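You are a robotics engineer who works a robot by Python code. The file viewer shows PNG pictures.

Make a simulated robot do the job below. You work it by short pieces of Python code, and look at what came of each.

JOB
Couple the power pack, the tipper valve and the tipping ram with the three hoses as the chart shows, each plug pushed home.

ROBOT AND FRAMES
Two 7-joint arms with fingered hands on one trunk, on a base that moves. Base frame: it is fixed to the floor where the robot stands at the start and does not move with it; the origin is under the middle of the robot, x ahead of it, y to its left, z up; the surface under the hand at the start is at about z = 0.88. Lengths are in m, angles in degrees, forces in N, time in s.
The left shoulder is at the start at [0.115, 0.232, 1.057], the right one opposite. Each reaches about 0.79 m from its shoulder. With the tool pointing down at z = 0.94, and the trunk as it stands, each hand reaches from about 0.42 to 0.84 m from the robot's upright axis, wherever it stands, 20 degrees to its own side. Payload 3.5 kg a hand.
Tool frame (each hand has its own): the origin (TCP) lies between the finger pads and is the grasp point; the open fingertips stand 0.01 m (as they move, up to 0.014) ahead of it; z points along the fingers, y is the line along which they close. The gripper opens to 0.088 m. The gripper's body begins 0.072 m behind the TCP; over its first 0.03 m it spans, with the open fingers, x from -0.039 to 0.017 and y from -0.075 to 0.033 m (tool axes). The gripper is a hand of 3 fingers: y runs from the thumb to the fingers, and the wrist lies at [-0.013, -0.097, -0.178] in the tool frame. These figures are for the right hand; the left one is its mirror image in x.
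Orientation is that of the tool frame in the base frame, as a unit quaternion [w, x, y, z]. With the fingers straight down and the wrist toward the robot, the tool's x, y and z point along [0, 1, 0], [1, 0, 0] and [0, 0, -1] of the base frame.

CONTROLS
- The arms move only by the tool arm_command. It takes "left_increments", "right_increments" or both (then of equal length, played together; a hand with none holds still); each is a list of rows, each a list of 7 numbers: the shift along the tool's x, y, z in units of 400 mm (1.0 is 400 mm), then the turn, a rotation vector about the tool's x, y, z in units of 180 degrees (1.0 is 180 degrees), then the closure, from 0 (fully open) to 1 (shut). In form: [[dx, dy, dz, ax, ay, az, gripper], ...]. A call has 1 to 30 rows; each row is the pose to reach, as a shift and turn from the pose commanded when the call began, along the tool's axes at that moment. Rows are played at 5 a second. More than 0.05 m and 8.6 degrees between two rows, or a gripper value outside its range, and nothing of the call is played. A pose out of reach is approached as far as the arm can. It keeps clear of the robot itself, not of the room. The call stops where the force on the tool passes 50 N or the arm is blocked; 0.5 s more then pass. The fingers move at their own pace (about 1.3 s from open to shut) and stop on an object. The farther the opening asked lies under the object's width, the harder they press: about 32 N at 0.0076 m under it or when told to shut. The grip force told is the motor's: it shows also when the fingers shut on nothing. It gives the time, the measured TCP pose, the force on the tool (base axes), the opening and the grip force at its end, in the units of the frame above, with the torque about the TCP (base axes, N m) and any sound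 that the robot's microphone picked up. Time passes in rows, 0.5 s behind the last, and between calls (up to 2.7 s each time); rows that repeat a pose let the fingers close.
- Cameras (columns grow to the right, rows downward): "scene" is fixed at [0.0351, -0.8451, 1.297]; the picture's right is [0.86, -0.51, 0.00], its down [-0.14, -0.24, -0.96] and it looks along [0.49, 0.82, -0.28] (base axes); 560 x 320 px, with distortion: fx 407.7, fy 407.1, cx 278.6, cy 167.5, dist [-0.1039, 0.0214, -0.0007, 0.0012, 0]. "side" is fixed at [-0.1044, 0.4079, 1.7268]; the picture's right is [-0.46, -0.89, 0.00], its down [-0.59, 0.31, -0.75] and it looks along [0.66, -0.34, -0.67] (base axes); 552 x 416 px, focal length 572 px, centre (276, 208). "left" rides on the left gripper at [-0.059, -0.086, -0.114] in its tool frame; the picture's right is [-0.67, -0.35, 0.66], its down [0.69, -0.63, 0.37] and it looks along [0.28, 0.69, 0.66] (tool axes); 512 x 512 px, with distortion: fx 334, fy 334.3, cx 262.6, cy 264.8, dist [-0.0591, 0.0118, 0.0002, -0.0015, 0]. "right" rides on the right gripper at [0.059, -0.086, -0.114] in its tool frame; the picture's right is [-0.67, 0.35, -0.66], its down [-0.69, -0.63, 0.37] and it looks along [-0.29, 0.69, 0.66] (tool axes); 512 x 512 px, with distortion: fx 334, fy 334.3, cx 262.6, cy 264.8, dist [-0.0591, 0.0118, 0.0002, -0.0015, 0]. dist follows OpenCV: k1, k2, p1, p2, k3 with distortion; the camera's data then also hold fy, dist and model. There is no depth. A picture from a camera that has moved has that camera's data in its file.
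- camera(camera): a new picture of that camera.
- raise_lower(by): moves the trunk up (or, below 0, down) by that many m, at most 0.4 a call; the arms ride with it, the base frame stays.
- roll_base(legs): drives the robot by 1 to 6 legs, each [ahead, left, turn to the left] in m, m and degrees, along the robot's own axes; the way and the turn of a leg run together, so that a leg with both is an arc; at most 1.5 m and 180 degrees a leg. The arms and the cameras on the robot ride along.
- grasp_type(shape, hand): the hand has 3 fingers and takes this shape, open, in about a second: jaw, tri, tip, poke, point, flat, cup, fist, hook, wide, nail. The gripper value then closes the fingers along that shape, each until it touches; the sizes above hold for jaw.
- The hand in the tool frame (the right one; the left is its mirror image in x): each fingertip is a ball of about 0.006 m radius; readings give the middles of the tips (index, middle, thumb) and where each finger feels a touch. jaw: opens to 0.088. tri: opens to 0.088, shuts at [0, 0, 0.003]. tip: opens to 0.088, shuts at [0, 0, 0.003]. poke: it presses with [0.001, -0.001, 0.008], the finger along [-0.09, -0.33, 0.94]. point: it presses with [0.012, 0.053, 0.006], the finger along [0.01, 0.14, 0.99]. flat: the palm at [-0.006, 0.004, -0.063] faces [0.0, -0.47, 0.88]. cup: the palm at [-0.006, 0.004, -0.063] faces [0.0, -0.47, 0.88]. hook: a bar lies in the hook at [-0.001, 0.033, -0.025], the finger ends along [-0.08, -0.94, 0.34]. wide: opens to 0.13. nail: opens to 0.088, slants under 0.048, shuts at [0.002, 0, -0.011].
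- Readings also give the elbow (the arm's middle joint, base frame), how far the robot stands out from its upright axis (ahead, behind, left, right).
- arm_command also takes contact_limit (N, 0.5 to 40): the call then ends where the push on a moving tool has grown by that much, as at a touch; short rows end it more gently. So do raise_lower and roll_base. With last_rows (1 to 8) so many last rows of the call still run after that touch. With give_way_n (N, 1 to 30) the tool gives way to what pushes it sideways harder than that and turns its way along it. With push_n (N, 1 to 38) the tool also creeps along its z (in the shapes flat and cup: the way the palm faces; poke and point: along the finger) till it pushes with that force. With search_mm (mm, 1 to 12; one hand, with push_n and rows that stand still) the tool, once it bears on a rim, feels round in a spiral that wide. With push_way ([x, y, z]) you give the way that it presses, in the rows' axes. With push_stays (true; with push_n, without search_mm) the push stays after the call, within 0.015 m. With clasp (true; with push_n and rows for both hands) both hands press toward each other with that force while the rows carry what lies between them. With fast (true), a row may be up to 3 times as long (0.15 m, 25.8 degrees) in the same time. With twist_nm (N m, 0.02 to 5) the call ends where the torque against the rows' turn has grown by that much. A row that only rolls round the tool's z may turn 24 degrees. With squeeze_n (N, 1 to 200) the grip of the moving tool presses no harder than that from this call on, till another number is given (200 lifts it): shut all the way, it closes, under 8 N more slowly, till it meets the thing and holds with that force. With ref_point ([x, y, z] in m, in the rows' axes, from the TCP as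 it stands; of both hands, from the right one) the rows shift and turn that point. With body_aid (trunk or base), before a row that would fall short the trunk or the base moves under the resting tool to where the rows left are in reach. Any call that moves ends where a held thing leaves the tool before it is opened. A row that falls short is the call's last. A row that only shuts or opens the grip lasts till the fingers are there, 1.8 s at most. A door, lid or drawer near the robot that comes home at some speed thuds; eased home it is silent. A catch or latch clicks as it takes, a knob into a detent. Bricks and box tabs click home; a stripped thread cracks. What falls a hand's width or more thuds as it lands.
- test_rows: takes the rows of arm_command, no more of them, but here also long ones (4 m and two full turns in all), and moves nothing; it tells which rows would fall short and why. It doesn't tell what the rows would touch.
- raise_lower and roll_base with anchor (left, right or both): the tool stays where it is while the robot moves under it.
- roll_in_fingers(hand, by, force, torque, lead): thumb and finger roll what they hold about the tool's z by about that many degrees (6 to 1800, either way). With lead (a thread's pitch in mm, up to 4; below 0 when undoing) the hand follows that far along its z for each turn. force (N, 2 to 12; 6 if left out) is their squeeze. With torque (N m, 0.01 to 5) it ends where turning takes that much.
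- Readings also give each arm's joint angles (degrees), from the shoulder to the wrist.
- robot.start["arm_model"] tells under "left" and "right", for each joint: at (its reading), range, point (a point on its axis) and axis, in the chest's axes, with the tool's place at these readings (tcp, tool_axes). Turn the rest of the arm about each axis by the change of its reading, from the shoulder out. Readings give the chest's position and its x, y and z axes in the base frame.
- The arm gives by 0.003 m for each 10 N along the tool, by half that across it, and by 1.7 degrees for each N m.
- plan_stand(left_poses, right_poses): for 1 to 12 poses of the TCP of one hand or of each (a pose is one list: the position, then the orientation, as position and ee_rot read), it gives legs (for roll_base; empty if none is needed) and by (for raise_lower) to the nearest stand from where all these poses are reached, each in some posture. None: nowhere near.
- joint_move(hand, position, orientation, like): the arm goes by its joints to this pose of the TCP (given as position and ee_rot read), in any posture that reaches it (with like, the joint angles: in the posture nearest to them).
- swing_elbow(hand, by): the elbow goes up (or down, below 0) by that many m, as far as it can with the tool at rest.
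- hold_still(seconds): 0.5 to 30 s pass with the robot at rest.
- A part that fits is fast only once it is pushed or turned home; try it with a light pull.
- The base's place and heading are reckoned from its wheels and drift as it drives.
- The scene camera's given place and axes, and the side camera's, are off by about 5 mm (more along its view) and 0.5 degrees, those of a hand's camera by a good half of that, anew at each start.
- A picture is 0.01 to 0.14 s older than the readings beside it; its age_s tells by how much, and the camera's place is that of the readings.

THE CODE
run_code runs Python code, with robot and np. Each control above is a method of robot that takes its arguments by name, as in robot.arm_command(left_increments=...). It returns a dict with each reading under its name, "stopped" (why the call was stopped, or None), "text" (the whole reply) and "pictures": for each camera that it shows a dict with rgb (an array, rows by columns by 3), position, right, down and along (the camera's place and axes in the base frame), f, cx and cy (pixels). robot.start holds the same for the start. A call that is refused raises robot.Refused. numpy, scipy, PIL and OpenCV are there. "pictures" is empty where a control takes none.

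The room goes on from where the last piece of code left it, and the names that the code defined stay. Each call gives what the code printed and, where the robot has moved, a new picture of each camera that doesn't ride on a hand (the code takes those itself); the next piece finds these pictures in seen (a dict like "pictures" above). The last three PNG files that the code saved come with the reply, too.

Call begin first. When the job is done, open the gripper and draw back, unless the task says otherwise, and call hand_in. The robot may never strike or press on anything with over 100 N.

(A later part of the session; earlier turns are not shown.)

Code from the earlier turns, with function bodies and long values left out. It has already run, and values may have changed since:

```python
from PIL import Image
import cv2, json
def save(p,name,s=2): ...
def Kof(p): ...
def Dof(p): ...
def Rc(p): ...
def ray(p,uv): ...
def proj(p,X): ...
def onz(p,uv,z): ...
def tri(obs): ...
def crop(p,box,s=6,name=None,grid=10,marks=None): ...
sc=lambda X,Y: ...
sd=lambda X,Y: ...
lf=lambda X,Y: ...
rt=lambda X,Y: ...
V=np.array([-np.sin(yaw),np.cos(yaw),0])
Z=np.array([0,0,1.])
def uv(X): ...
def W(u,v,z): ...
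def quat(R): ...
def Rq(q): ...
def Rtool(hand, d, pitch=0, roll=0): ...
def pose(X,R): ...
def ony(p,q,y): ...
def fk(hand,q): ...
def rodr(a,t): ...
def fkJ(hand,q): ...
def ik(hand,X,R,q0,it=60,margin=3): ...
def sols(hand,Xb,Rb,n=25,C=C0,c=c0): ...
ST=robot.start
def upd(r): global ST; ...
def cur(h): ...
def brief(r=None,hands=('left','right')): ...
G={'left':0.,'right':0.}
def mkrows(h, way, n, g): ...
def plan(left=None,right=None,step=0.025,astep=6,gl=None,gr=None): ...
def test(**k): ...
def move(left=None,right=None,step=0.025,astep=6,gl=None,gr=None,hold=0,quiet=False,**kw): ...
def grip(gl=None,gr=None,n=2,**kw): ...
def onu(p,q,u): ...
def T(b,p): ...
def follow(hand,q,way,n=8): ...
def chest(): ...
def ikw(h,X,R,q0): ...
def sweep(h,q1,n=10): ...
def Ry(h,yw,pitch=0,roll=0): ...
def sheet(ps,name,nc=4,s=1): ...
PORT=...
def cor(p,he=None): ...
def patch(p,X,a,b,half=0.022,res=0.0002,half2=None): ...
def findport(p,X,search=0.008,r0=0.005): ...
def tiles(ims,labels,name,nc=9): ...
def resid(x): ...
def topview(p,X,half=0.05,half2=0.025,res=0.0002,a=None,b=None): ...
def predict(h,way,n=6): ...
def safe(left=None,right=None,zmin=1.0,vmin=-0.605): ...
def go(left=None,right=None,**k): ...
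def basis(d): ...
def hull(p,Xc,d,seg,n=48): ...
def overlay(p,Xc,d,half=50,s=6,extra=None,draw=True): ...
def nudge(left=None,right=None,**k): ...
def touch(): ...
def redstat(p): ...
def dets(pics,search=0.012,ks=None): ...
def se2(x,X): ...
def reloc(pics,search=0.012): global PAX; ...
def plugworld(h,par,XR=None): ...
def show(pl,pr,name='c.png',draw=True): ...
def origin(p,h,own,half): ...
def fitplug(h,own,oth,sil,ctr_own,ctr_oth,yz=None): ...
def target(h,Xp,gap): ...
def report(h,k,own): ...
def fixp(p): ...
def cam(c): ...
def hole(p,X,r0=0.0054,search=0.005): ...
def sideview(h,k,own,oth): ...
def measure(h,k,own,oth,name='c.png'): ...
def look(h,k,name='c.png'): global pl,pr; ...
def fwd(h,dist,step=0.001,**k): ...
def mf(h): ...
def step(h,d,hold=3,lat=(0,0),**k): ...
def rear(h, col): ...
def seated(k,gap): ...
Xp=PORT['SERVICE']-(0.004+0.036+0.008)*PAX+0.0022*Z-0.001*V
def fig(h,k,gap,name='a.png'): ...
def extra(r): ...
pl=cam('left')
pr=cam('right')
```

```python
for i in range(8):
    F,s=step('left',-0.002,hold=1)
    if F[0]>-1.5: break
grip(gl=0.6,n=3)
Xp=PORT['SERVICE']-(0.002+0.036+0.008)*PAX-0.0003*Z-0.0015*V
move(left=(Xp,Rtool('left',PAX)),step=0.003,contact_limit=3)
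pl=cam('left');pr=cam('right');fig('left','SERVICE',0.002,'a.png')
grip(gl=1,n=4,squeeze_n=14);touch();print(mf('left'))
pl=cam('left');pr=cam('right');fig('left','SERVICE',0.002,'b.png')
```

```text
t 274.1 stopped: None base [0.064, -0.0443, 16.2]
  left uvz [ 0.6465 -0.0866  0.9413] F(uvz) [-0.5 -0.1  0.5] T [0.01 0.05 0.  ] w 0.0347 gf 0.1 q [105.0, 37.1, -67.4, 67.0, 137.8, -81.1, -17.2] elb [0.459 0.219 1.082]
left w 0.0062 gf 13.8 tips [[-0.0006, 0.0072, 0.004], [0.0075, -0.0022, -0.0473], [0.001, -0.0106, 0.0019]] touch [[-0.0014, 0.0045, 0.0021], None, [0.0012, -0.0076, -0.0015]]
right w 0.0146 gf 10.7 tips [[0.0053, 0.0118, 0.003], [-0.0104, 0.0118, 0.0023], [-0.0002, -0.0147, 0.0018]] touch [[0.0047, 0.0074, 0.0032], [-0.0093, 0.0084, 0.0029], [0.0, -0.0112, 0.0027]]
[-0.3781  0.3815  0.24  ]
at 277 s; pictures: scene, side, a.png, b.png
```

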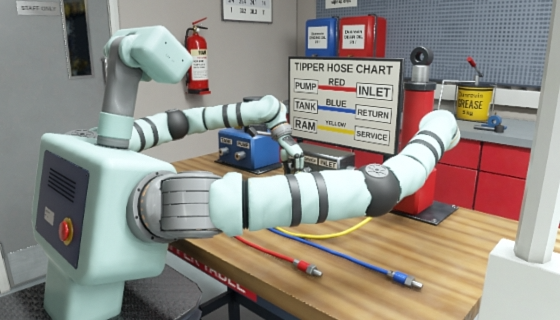

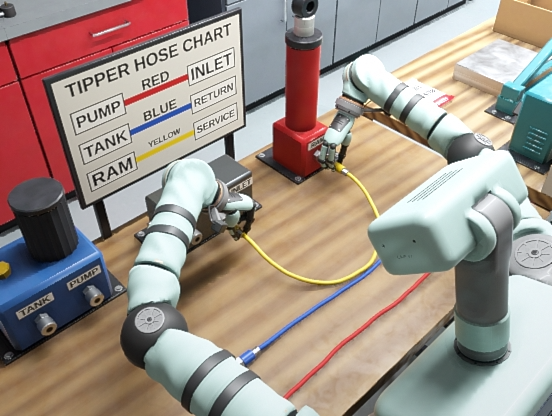

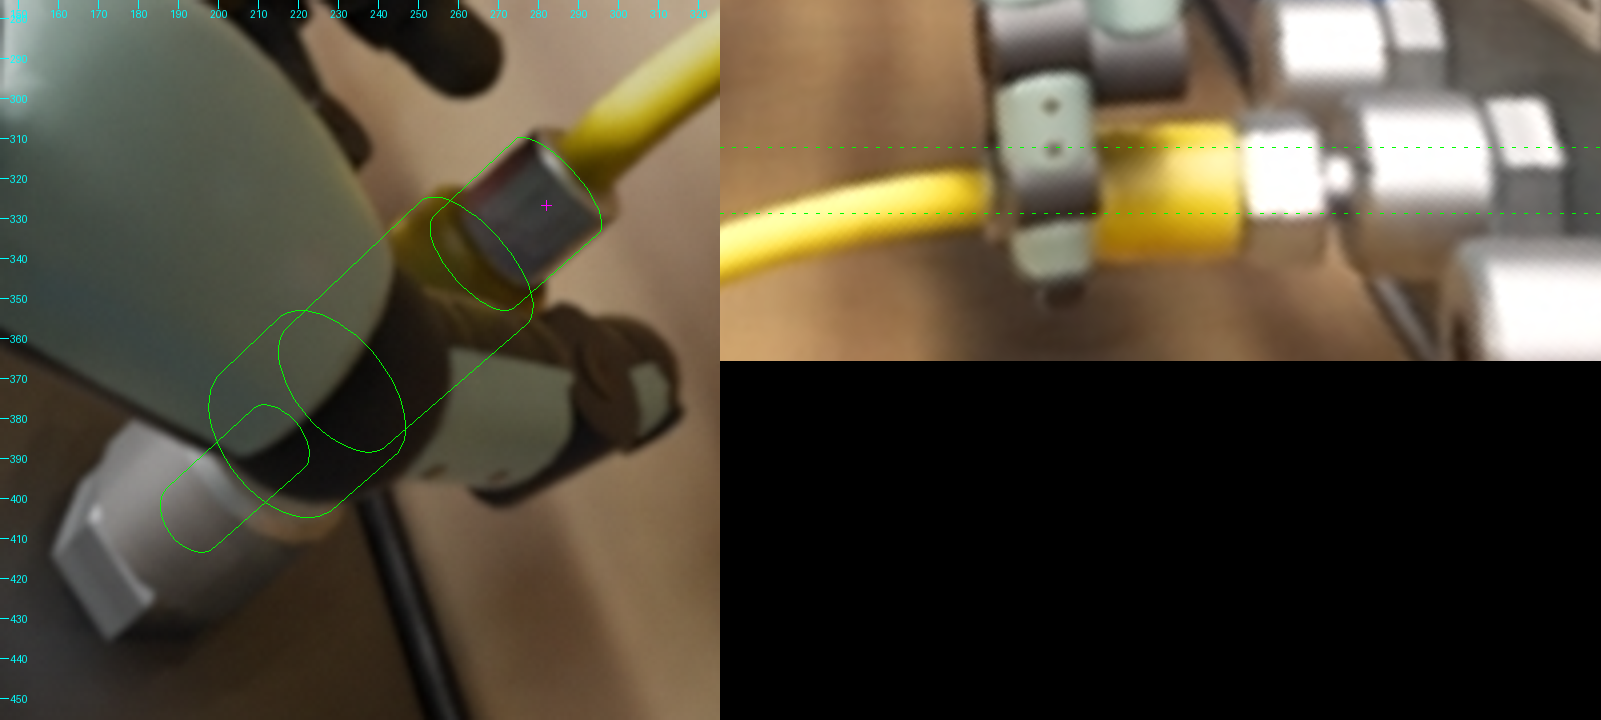

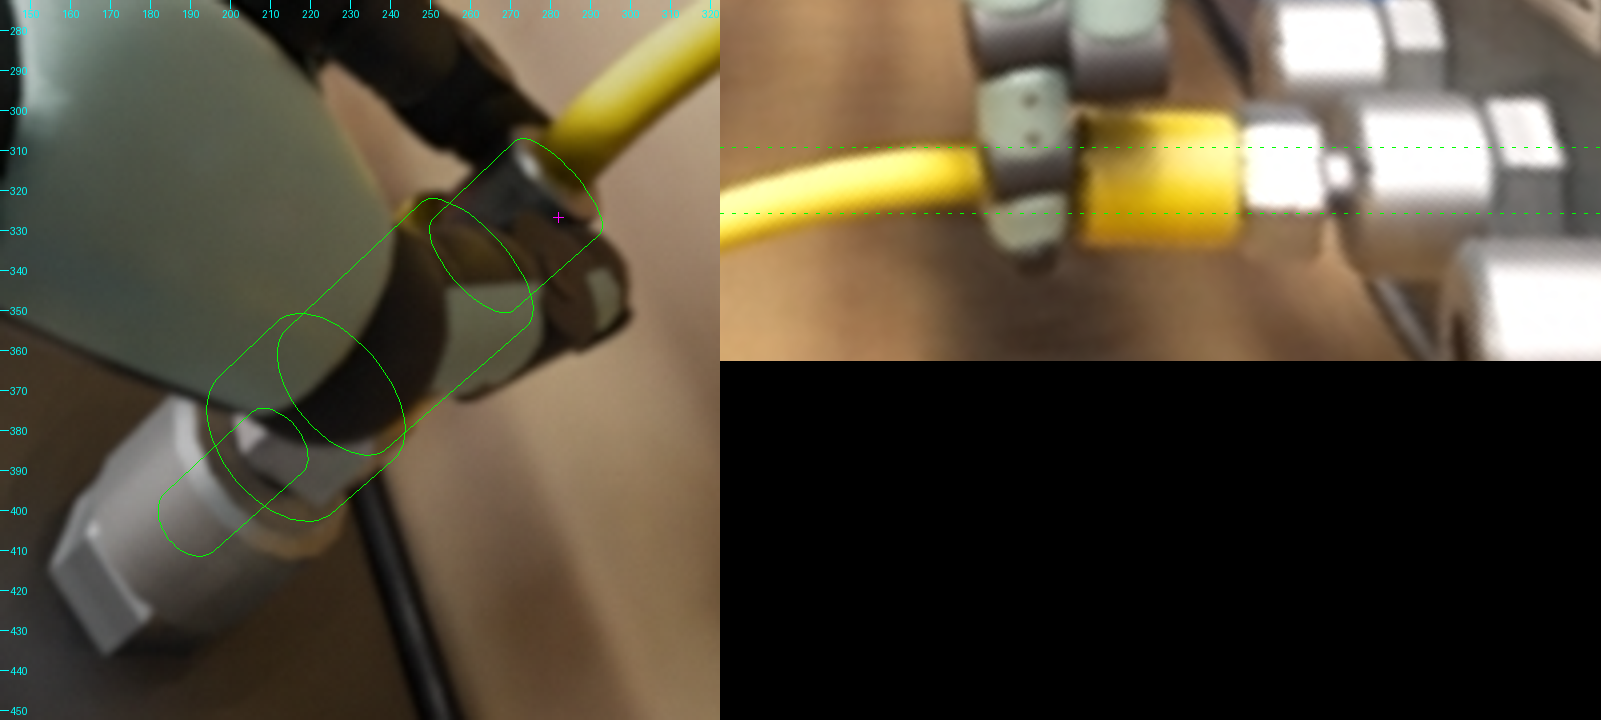

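```python
def sv(h,k):
    oth=cam('right' if h=='left' else 'left');return sideview(h,k,None,oth)
def shift(ref,im,box,m=70):
    x0,y0,x1,y1=box;t=ref[y0:y1,x0:x1];xa=max(0,x0-m);s=im[max(0,y0-25):y1+25,xa:x1+m]
    r=cv2.matchTemplate(s,t,cv2.TM_SQDIFF);iy,ix=np.unravel_index(r.argmin(),r.shape);return np.array([ix+xa-x0,iy+max(0,y0-25)-y0])
ref=sv('left','SERVICE')
def adv(h,k,ref):
    im=sv(h,k);a=shift(ref,im,(470,100,570,260));b=shift(ref,im,(690,80,840,260),20);return ((a-b)*0.15).round(1)
lat=(0,0)
for i in range(20):
    F,s=step('left',0.001,hold=2,lat=lat);A=adv('left','SERVICE',ref)
    print(i,F.round(1),A,extra(ST),ST['left_gripper_width'],ST['left_touch'])
    lat=(np.clip(F[1]*0.0003,-0.0006,0.0006),np.clip((F[2]+0.3)*0.0003,-0.0006,0.0006))
    if F[0]<-33 or extra(ST) or ST['left_gripper_width']>0.012: break
pl=cam('left');pr=cam('right');fig('left','SERVICE',0.0)
```

```text
0 [-1.5  1.5  0.2] [0. 0.] [] 0.0063 [[-0.0028, 0.0041, 0.003], None, [0.0001, -0.0088, 0.0]]
1 [-3.8  0.6 -0.3] [0. 0.] [] 0.0063 [[-0.0039, 0.0039, 0.0017], None, [-0.0013, -0.0084, 0.0002]]
2 [-4.6  1.1  0.6] [0. 0.] [] 0.0067 [[-0.0038, 0.0042, 0.0021], None, [-0.0015, -0.0075, -0.0009]]
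3 [-5.5 -0.1  0. ] [0. 0.] [] 0.0068 [[-0.0037, 0.0043, 0.0016], None, [-0.003, -0.0072, -0.0014]]
4 [-7.8  1.2  0.4] [0. 0.] [] 0.0067 [[-0.004, 0.004, 0.0016], None, [-0.0035, -0.0071, -0.0007]]
5 [-8.8  0.6  0. ] [0. 0.] [] 0.0063 [[-0.0033, 0.0038, 0.0016], None, [-0.0025, -0.007, 0.0005]]
6 [-10.2   0.4   0.3] [0. 0.] [] 0.0062 [[-0.003, 0.0048, 0.0014], None, [-0.0026, -0.0086, 0.0004]]
7 [-14.7  -0.2  -0.6] [0. 0.] [] 0.0065 [[-0.0022, 0.0055, 0.0019], None, [-0.003, -0.0081, -0.0004]]
8 [-14.5  -1.3   0.4] [ 0.4 -0.8] [] 0.0065 [[-0.0022, 0.0046, 0.0025], None, [-0.0029, -0.0068, 0.0003]]
9 [-16.8   0.4  -0.1] [ 0.4 -0.6] [] 0.0065 [[-0.0016, 0.0062, 0.0031], None, [-0.0039, -0.0068, 0.0004]]
10 [-19.9   1.1  -1.3] [ 0.8 -0.8] [] 0.0065 [[-0.0016, 0.0061, 0.0029], None, [-0.004, -0.0064, -0.0003]]
11 [-20.1   0.3  -0.3] [ 0.6 -0.8] [] 0.0065 [[-0.0016, 0.0057, 0.0029], None, [-0.0043, -0.007, -0.0002]]
12 [-23.3   0.4   0.1] [ 0.8 -0.2] [] 0.0065 [[-0.0024, 0.0059, 0.0034], None, [-0.0045, -0.0078, -0.0003]]
13 [-24.8   0.9  -1.2] [ 0.8 -0.2] [] 0.0065 [[-0.0022, 0.0065, 0.003], None, [-0.0034, -0.0078, 0.0]]
14 [-27.   -0.2  -0.8] [ 1.  -0.2] [] 0.0065 [[-0.0016, 0.0064, 0.0023], None, [-0.0051, -0.0072, -0.0005]]
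15 [-31.   -0.1  -1.7] [0. 0.] [] 0.0065 [[-0.0019, 0.0059, 0.0032], None, [-0.0055, -0.0073, 0.0]]
16 [-32.6  -0.6   0.3] [1.8 0. ] [] 0.0065 [[-0.0018, 0.0069, 0.0028], None, [-0.0051, -0.0068, 0.0]]
17 [-35.8   0.4  -1.6] [1.2 0. ] [] 0.0065 [[-0.0031, 0.0073, 0.0028], None, [-0.0055, -0.0068, 0.0003]]
at 289 s; pictures: scene, side, a.png
```

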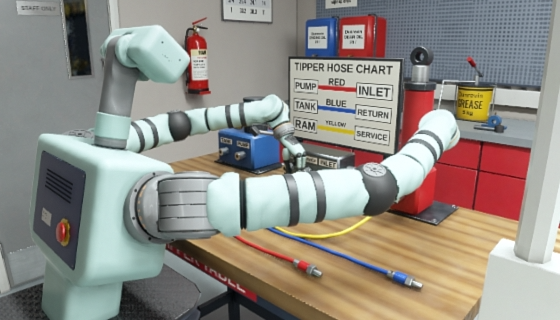

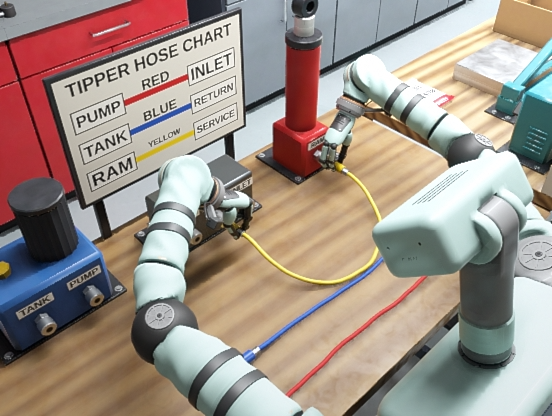

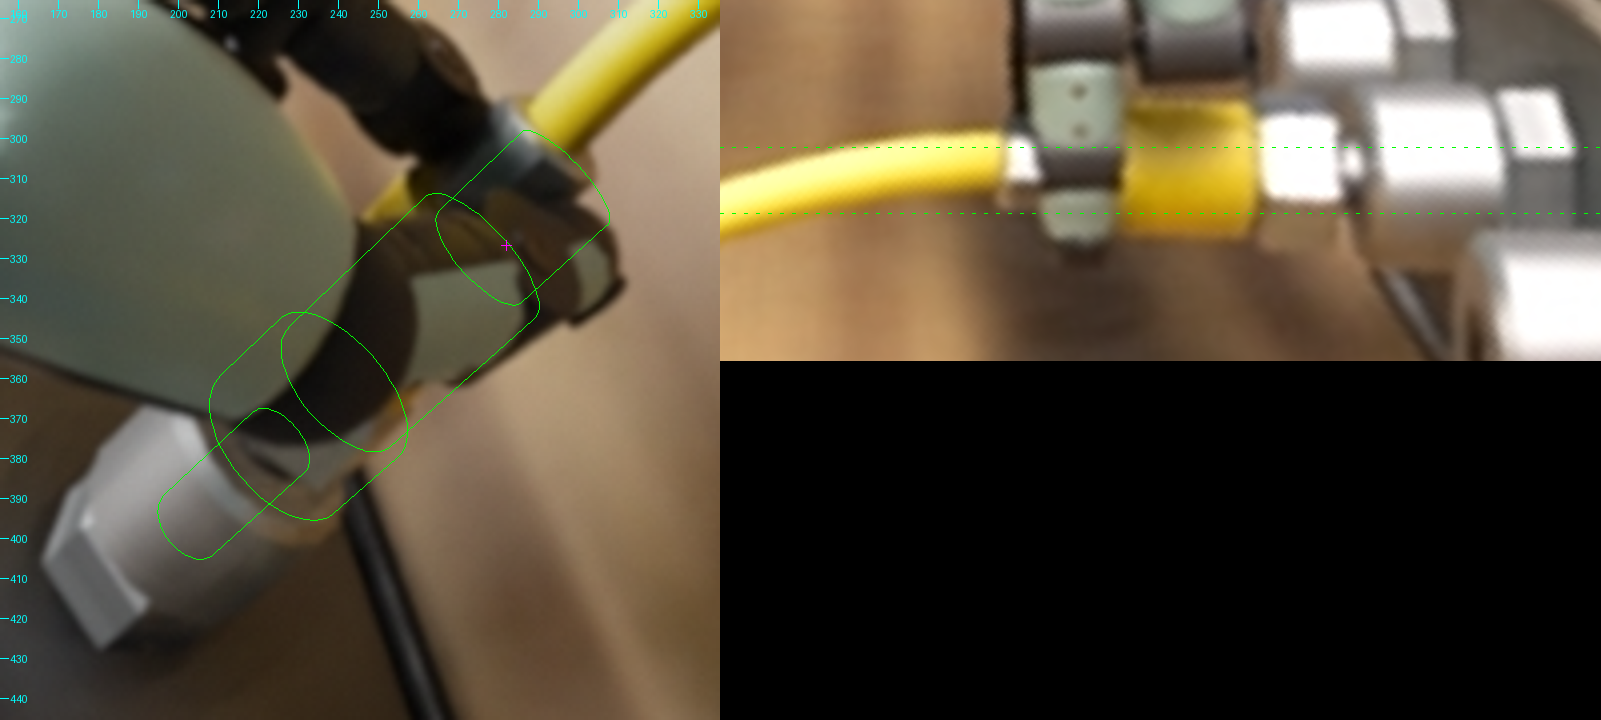

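```python
for i in range(12):
    F,s=step('left',-0.002,hold=2);print('unload',F.round(1),adv('left','SERVICE',ref))
    if F[0]>-3: break
grip(gl=1,n=3,squeeze_n=25)
for i in range(12):
    F,s=step('left',-0.001,hold=2);A=adv('left','SERVICE',ref);print('pull',F.round(1),A,extra(ST),ST['left_gripper_force'],ST['left_touch'])
    if F[0]>12 or A[0]<-2: break
pl=cam('left');pr=cam('right');fig('left','SERVICE',0.002)
```

```text
unload [-28.8  -0.5  -1.6] [2. 0.]
unload [-23.4  -0.9   0.2] [2.1 0. ]
unload [-20.5  -0.3  -0.2] [2.1 0. ]
unload [-15.8  -1.    0.1] [1.2 0.3]
unload [-9.5 -1.3 -1.4] [1.8 0. ]
unload [-5.1 -1.8  0.5] [2.1 0. ]
unload [-1.8 -1.3  0. ] [0. 0.]
pull [-1.3 -1.2 -1.7] [0. 0.] [] 25.6 [[0.0002, 0.0056, 0.0013], None, [-0.0018, -0.0057, -0.0011]]
pull [ 2.7 -1.  -1.1] [0.3 0. ] [] 24.5 [[-0.0003, 0.0057, 0.0009], None, [-0.0021, -0.0047, -0.0005]]
pull [ 5.1 -0.5  0. ] [0.2 0. ] [] 25.0 [[-0.0004, 0.0062, 0.0011], None, [-0.0024, -0.0052, -0.0006]]
pull [ 4.8 -0.4  0.3] [0.2 0. ] [] 24.5 [[-0.0008, 0.0059, 0.0011], None, [-0.0019, -0.0048, -0.0006]]
pull [ 7.   0.2 -1.2] [0.3 0. ] [] 25.0 [[-0.0006, 0.0058, 0.0009], None, [-0.0023, -0.005, -0.0011]]
pull [ 7.9 -0.6 -1.9] [0.3 0. ] [] 25.0 [[-0.001, 0.0062, -0.0002], None, [-0.0009, -0.005, -0.0016]]
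pull [ 9.9 -1.5 -2.6] [1.5 0. ] [] 25.1 [[-0.001, 0.0054, 0.0002], None, [-0.0014, -0.0037, 0.0008]]
pull [ 7.6 -1.2 -5.7] [1.5 0. ] [] 25.1 [[-0.0008, 0.0059, -0.0022], None, [0.0006, -0.0037, -0.0027]]
pull [ 6.  -0.9 -7.2] [0.9 0.2] [] 24.5 [[-0.0005, 0.0061, -0.002], None, [-0.0001, -0.004, -0.0016]]
pull [ 7.3 -0.1 -6.5] [0.9 0.2] [] 24.0 [[-0.0016, 0.0057, -0.0021], None, [0.0007, -0.0026, -0.0033]]
pull [ 8.9  1.  -6.6] [1.6 0. ] [] 24.9 [[-0.0011, 0.0054, -0.0029], None, [0.001, -0.0035, -0.0032]]
pull [ 9.7  0.1 -6.7] [1.  0.2] [] 24.6 [[-0.0005, 0.0057, -0.0028], None, [0.0017, -0.0031, -0.0026]]
at 306 s; pictures: scene, side, a.png
```

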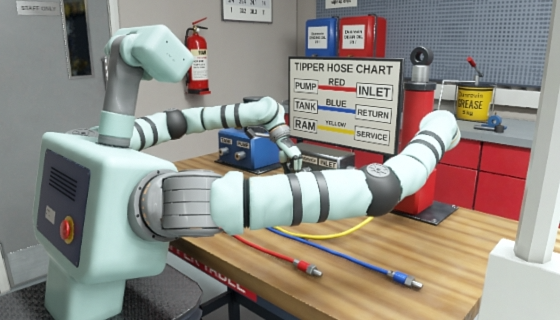

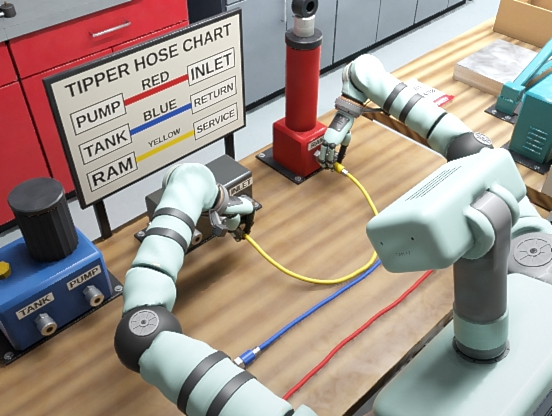

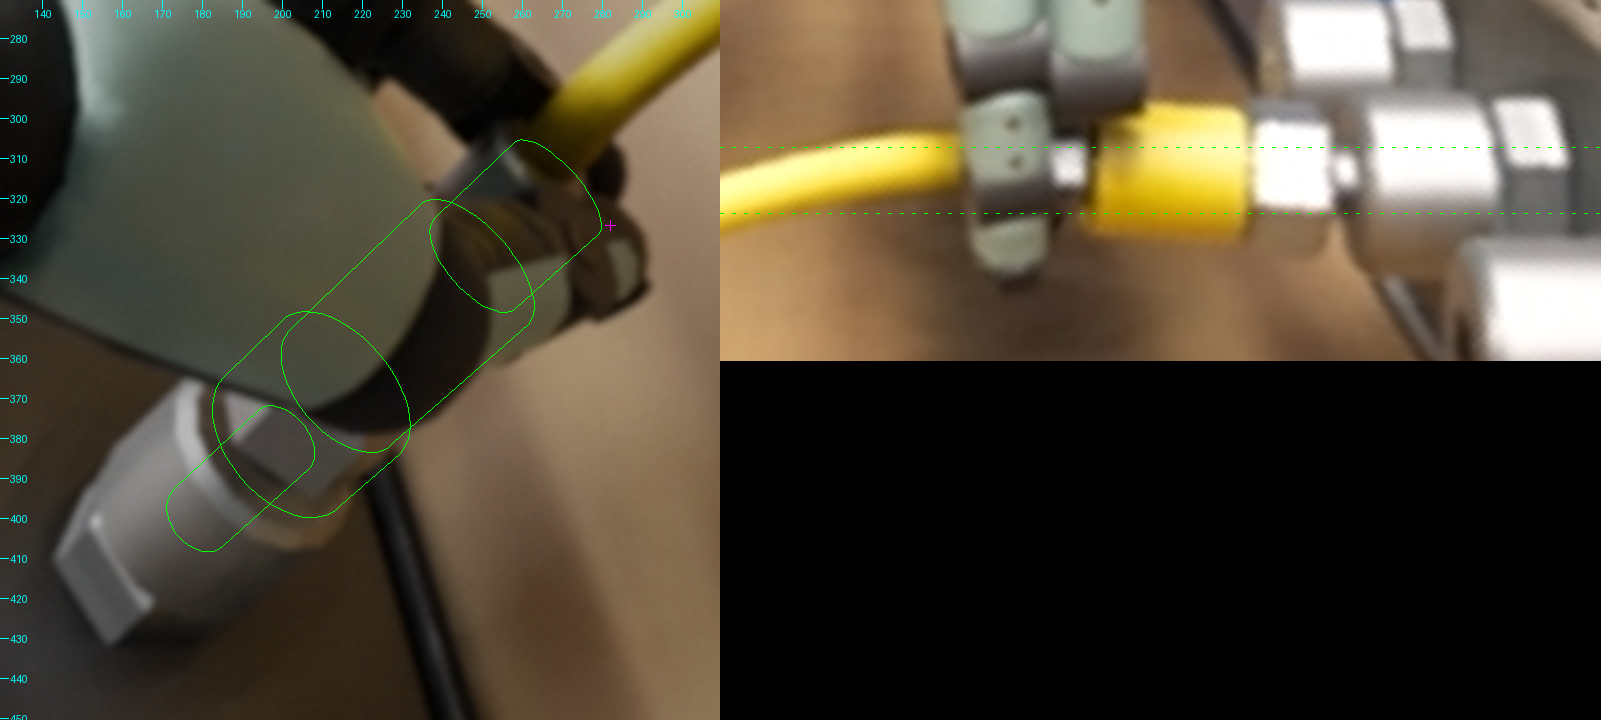

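```python
for i in range(5):
    F,s=step('left',0.001,hold=1)
    if F[0]<2: break
grip(gl=0.55,n=3)
nudge(left=(-0.005,0,0.04),step=0.008,quiet=True)
def gapview(p,k,name=None):
    q=cor(p);n=q['position']-PORT[k];n-=(n@PAX)*PAX;n/=np.linalg.norm(n);b=np.cross(PAX,n)
    if b[2]>0 and abs(b[2])>0.5: b=-b
    im=patch(q,PORT[k]-0.012*PAX,PAX,b,0.048,0.0001,0.018).copy();h,w=im.shape[:2]
    for i in range(-60,37,2):
        x=int(round(w//2+(i+12)*10));cv2.line(im,(x,h-(16 if i%10==0 else 7)),(x,h),(0,255,0) if i==0 else (0,255,255),1)
    return im
go(left=(W(0.655,-0.06,1.0),Ry('left',70)),step=0.01,hold=2)
pl=cam('left');pr=cam('right');REFL=pl
tiles([gapview(pl,'SERVICE'),gapview(pr,'SERVICE')],['own','oth'],'a.png',1);save(pl,'b.png')
```

```text
left pred elbow min [0.447 0.225 1.107] max [0.457 0.248 1.127] margin 25 err 0.0003 q [111.  45. -71.  74. 132. -75.   4.]
t 313.1 stopped: None base [0.064, -0.0443, 16.2]
  left uvz [ 0.6531 -0.0582  1.0005] F(uvz) [-0.3  0.6  0.4] T [0.01 0.02 0.  ] w 0.0402 gf 0.1 q [111.3, 46.0, -70.7, 76.0, 131.1, -75.2, 5.0] elb [0.445 0.254 1.13 ]
at 313 s; pictures: scene, side, a.png, b.png
```

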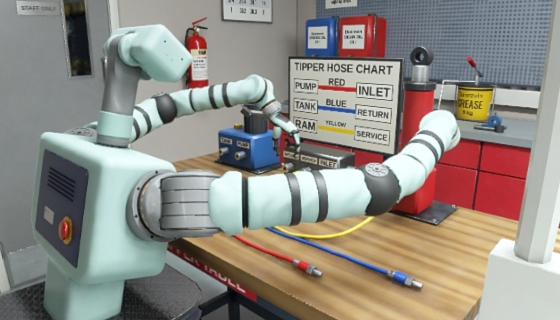

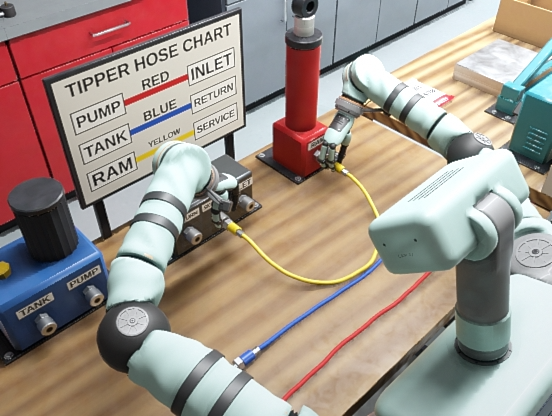

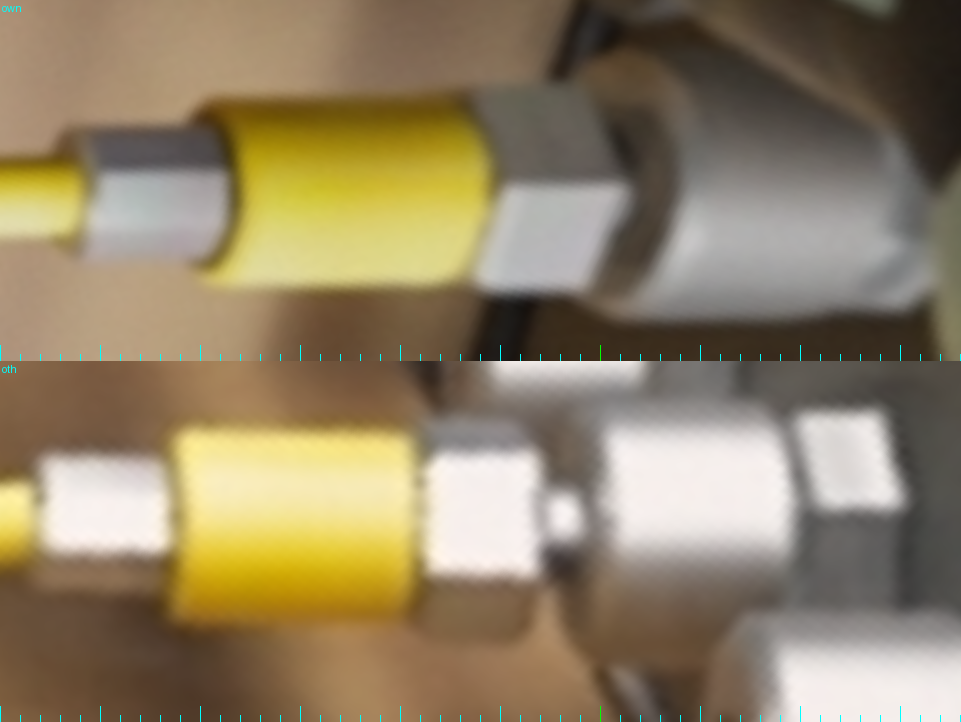

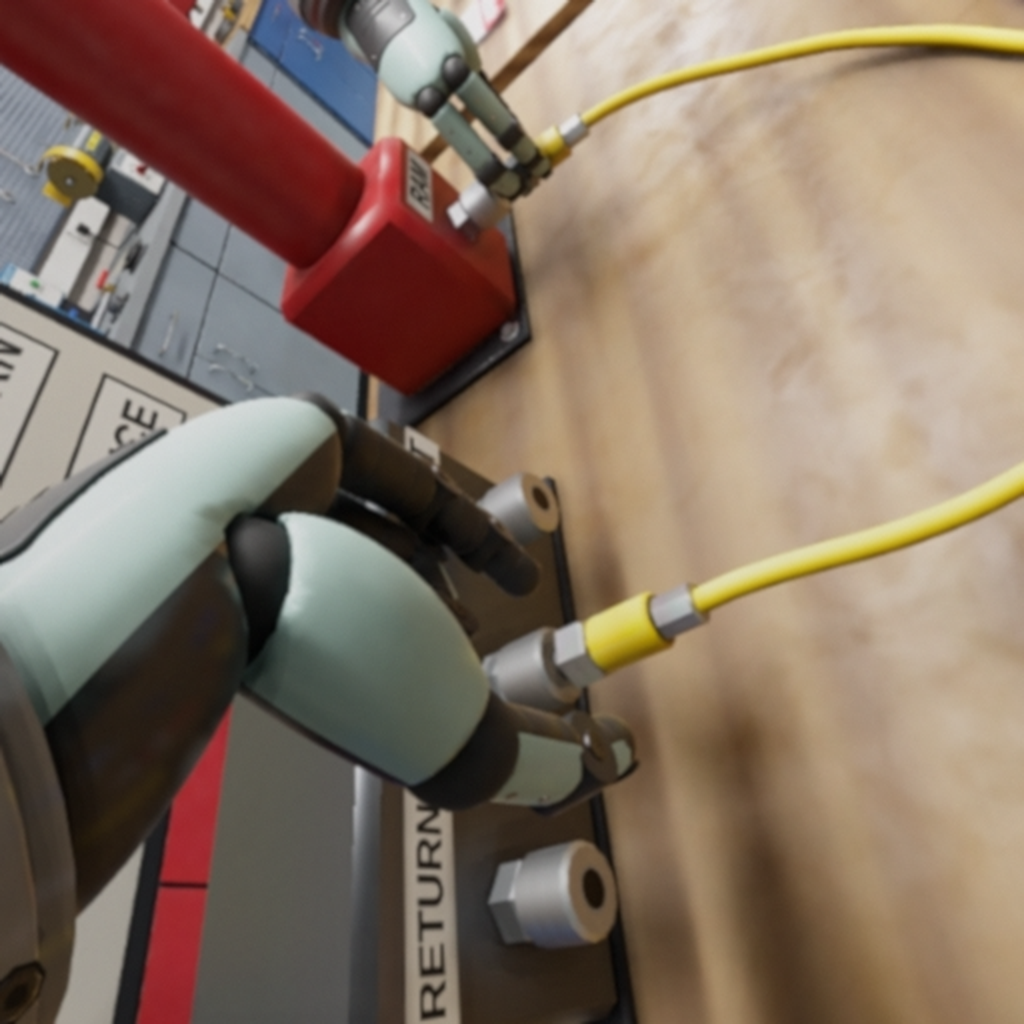

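```python
go(left=(W(0.655,-0.19,1.0),Ry('left',80)),step=0.012,hold=2)
pl=cam('left');save(pl,'b.png');Image.fromarray(gapview(pl,'RAM')).save('a.png');brief();touch()
```

```text
left pred elbow min [0.452 0.11  1.121] max [0.459 0.231 1.126] margin 29 err 0.0001 q [117.  19. -69.  45. 135. -81.  -7.]
t 316.0 stopped: None base [0.064, -0.0443, 16.2]
  left uvz [ 0.6555 -0.1934  1.001 ] F(uvz) [0.3 0.2 0. ] T [0.03 0.03 0.  ] w 0.0402 gf 0.0 q [117.0, 19.0, -67.9, 45.2, 134.6, -81.2, -6.0] elb [0.452 0.111 1.123]
t 316.0 stopped: None base [0.064, -0.0443, 16.2]
  left uvz [ 0.6555 -0.1934  1.001 ] F(uvz) [0.3 0.2 0. ] T [0.03 0.03 0.  ] w 0.0402 gf 0.0 q [117.0, 19.0, -67.9, 45.2, 134.6, -81.2, -6.0] elb [0.452 0.111 1.123]
  right uvz [ 0.6667 -0.3836  0.9416] F(uvz) [-1.7 -0.6 -0.4] T [-0.02  0.02 -0.04] w 0.0134 gf 10.6 q [88.3, 61.2, -46.1, 49.8, 157.8, -124.9, -34.3] elb [ 0.4   -0.477  1.063]
left w 0.0402 gf 0.0 tips [[0.0001, 0.0259, 0.003], [0.0065, -0.0034, -0.0387], [-0.0004, -0.0267, 0.0014]] touch None
right w 0.0134 gf 10.6 tips [[0.005, 0.0118, 0.0039], [-0.0102, 0.0122, 0.0032], [0.0005, -0.0147, 0.0022]] touch [[0.0047, 0.0084, 0.004], [-0.0097, 0.0087, 0.003], [-0.0007, -0.0102, 0.0019]]
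at 316 s; pictures: scene, side, b.png, a.png
```

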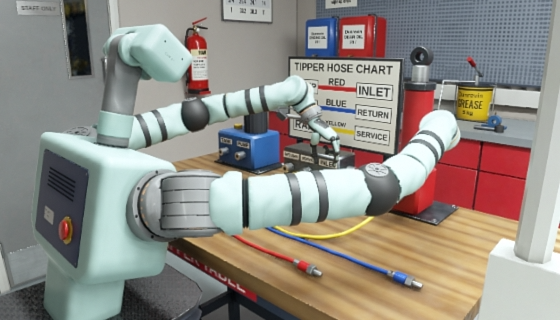

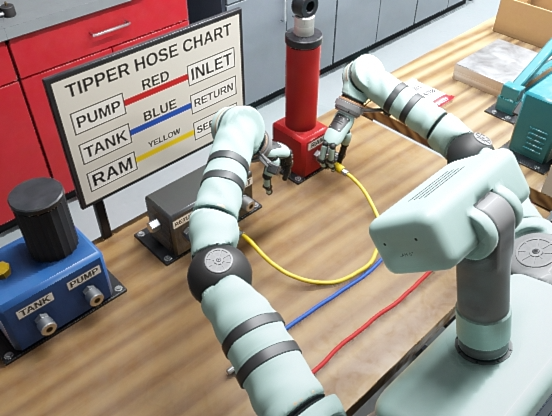

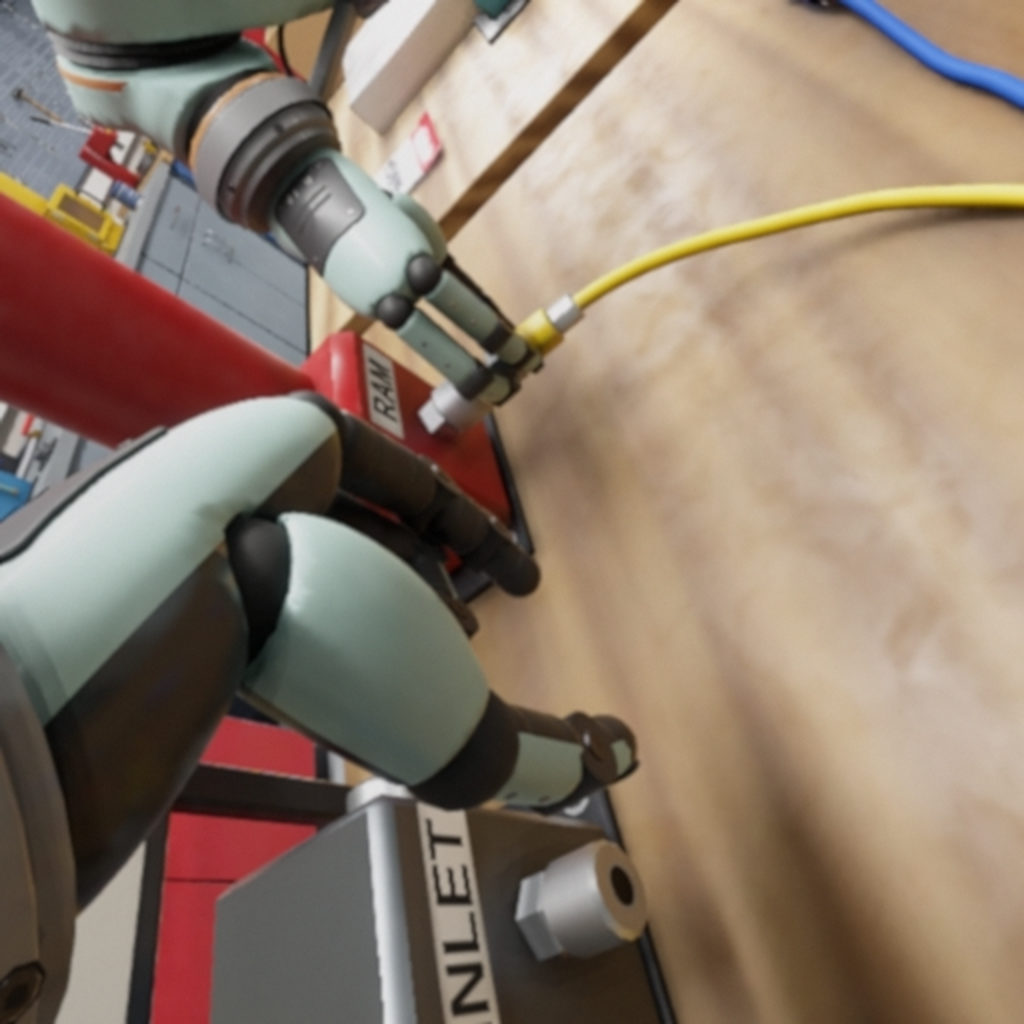

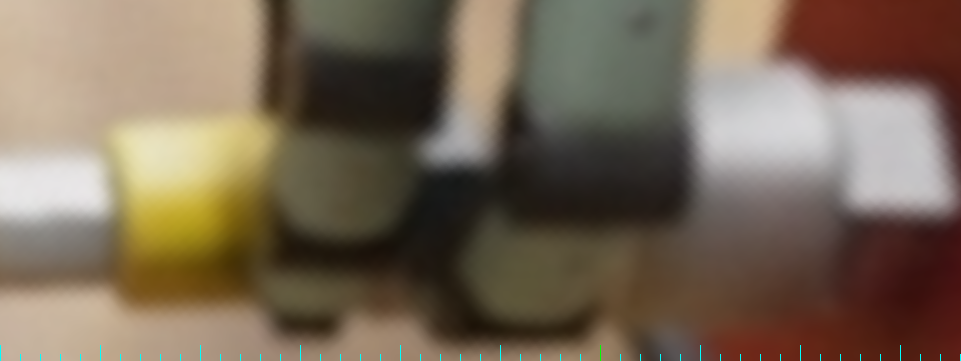

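```python
def wide(p,k,rgb=None):
    q=cor(p)
    if rgb is not None: q['rgb']=rgb
    n=q['position']-PORT[k];n-=(n@PAX)*PAX;n/=np.linalg.norm(n);b=np.cross(PAX,n)
    if b[2]>0: b=-b
    return patch(q,PORT[k]-0.018*PAX,PAX,b,0.062,0.0001,0.02)
def match(ref,im,box,m=(60,130),my=35):
    x0,y0,x1,y1=box;t=ref[y0:y1,x0:x1];xa=max(0,x0-m[0]);ya=max(0,y0-my);s=im[ya:y1+my,xa:x1+m[1]]
    r=cv2.matchTemplate(s,t,cv2.TM_CCOEFF_NORMED);iy,ix=np.unravel_index(r.argmax(),r.shape);return np.array([ix+xa-x0,iy+ya-y0])*0.1
class Trk:
    def __init__(s,h,k,boxA,boxB=(980,80,1180,260)):
        s.c='left' if h=='right' else 'right';s.k=k;s.p=cam(s.c);s.ref=wide(s.p,k);s.A=boxA;s.B=boxB
    def __call__(s):
        s.im=wide(s.p,s.k,cam(s.c)['rgb']);return (match(s.ref,s.im,s.A)-match(s.ref,s.im,s.B,(30,30))).round(1)
    def save(s,name):
        a=s.ref.copy()
        for b in (s.A,s.B): cv2.rectangle(a,b[:2],b[2:],(0,255,0),1)
        Image.fromarray(np.vstack([a,s.im])).save(name)
trk=Trk('right','RAM',(130,120,340,330));print(trk())
F,s=step('right',0,lat=(0,0.0015));print(F,trk())
grip(gr=1,n=3,squeeze_n=200);print(mf('right'),trk())
lat=(0,0)
for i in range(16):
    F,s=step('right',0.001,hold=2,lat=lat);A=trk();rr=rear('right','')
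    print(i,F.round(1),A,uv(cur('right')[0]),extra(ST),rr)
    lat=(np.clip(F[1]*0.0003,-0.0006,0.0006),np.clip((F[2]+0.6)*0.0003,-0.0006,0.0006))
    if F[0]<-17 or extra(ST) or A[0]>6: break
trk.save('a.png');touch()
```

```text
[0. 0.]
[-3.5748 -0.5383 -1.72  ] [ 0.4 -1.8]
[-2.8826 -0.3448 -1.84  ] [ 0.6 -1.9]
0 [-2.6 -0.7 -0.8] [ 0.7 -1.8] [ 0.6678 -0.384   0.9432] [] (np.float64(-39.2), np.float64(-25.6))
1 [-5.  -0.5 -1. ] [ 0.9 -1.3] [ 0.6679 -0.3832  0.9427] [] (np.float64(-39.6), np.float64(-26.2))
2 [-8.2  0.7 -0.4] [ 1.  -0.1] [ 0.6693 -0.3839  0.943 ] [] (np.float64(-40.2), np.float64(-26.6))
3 [-9.4  0.9 -0.8] [ 1.5 -0.5] [ 0.6695 -0.3841  0.9432] [] (np.float64(-40.4), np.float64(-26.6))
4 [-11.3   0.9  -0.7] [ 1.9 -0.9] [ 0.6696 -0.3833  0.9428] [] (np.float64(-40.8), np.float64(-26.8))
5 [-7.8 -1.1 -0.6] [ 5.  -0.4] [ 0.6719 -0.384   0.9435] [] (np.float64(-40.2), np.float64(-26.6))
6 [-7.4 -0.7 -0.6] [ 5.5 -1.4] [ 0.6729 -0.3846  0.9433] [] (np.float64(-39.6), np.float64(-26.0))
7 [-7.6 -0.4 -0.9] [ 5.9 -1.8] [ 0.6734 -0.3848  0.9434] [] (np.float64(-39.4), np.float64(-25.8))
8 [-9.6 -1.3 -0.6] [ 6.  -2.2] [ 0.6735 -0.3836  0.943 ] [] (np.float64(-39.6), np.float64(-26.0))
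9 [-13.5   0.5  -1.1] [ 6.3 -3.3] [ 0.6744 -0.3841  0.9441] [] (np.float64(-39.8), np.float64(-26.2))
left w 0.0402 gf 0.0 tips [[0.0001, 0.0259, 0.003], [0.0065, -0.0034, -0.0387], [-0.0004, -0.0267, 0.0014]] touch None
right w 0.01 gf 32.5 tips [[0.0052, 0.0119, 0.0029], [-0.01, 0.0117, 0.0032], [0.0003, -0.0125, 0.0023]] touch [[0.0048, 0.008, 0.0033], [-0.0105, 0.0091, 0.0027], [0.0016, -0.0102, 0.0016]]
at 325 s; pictures: scene, side, a.png
```

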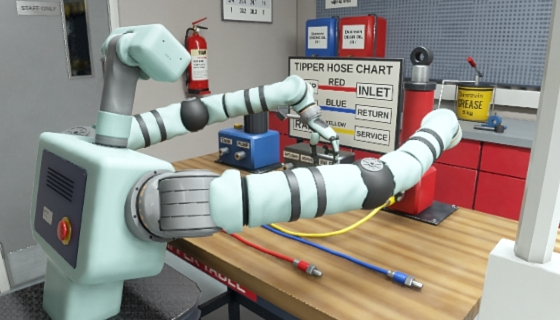

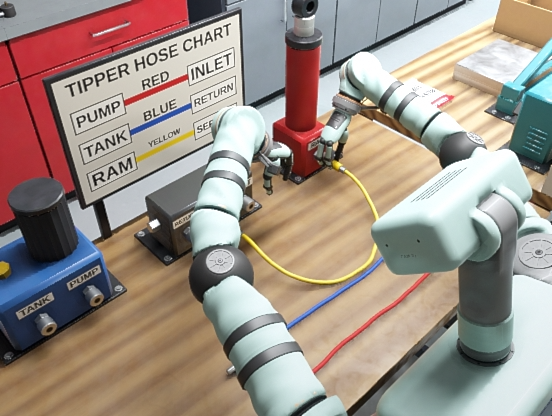

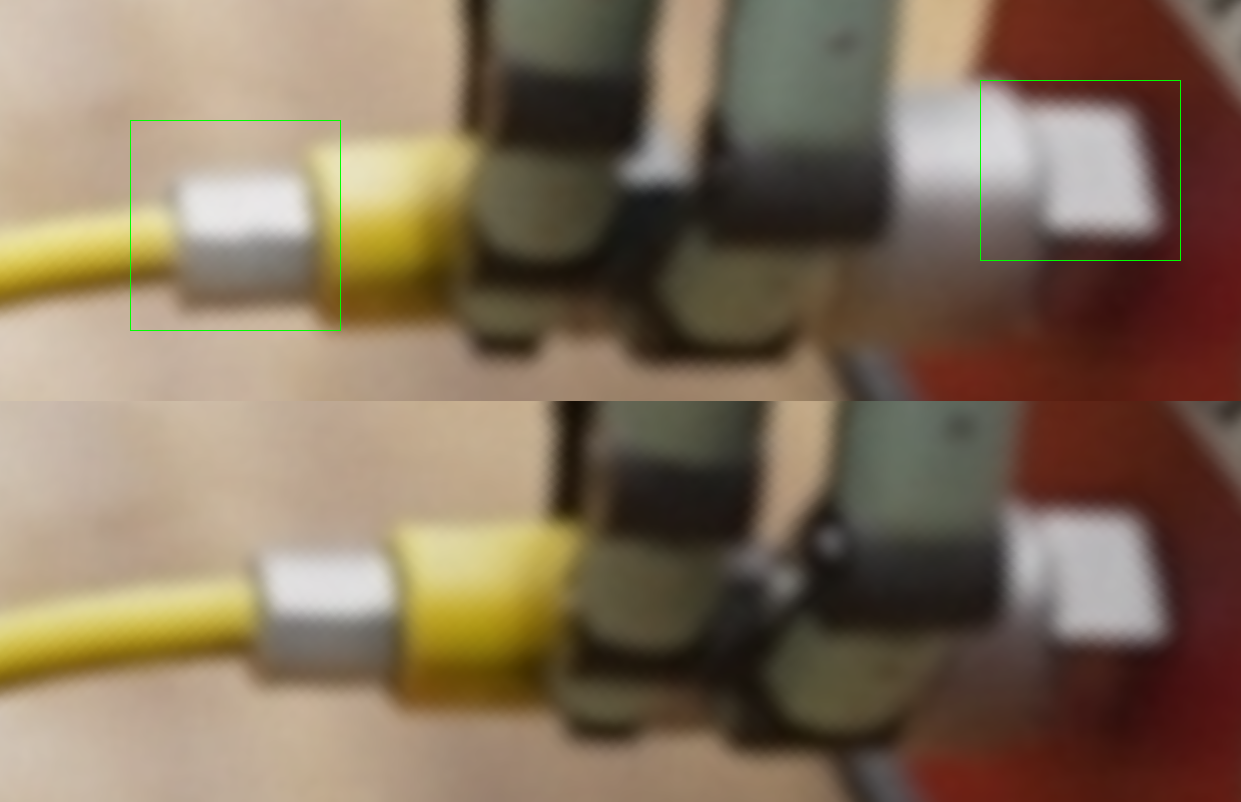

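```python
def unload(h,lim=-2):
    for i in range(14):
        F=mf(h)
        if F[0]>lim: break
        step(h,-float(np.clip(-F[0]*0.0004,0.0007,0.003)),hold=2)
    print('unloaded',mf(h).round(1))
def gk(h,g): return {('gl' if h=='left' else 'gr'):g}
def topinch(h,k,gap=0.004,dv=0,dz=0.0005):
    grip(**gk(h,0.6),n=3)
    nudge(**{h:(-0.008,0,0.055)},step=0.008,quiet=True)
    upd(robot.grasp_type(shape='tip',hand=h));G[h]=0
    grip(**gk(h,0.62),n=4)
    Xp=PORT[k]-(gap+0.036+0.008)*PAX+dz*Z+dv*V
    go(**{h:(Xp+0.02*Z,Rtool(h,PAX))},step=0.008,quiet=True)
    move(**{h:(Xp,Rtool(h,PAX))},step=0.003,contact_limit=3)
unload('right');topinch('right','RAM',0.005,dv=0.0005)
pl=cam('left');pr=cam('right');fig('right','RAM',0.005)
```

```text
unloaded [-0.8 -0.7  2.7]
right pred elbow min [ 0.385 -0.502  1.051] max [ 0.407 -0.473  1.078] margin 3 err 0.0017 q [  83.   65.  -38.   61.  155. -123.  -27.]
t 336.9 stopped: None base [0.064, -0.0443, 16.2]
  right uvz [ 0.6433 -0.3839  0.9409] F(uvz) [ 0.2 -0.2 -0.1] T [ 0.06 -0.01  0.  ] w 0.0332 gf 0.0 q [81.7, 67.5, -42.2, 63.4, 155.6, -117.7, -31.4] elb [ 0.373 -0.509  1.05 ]
at 337 s; pictures: scene, side, a.png
```

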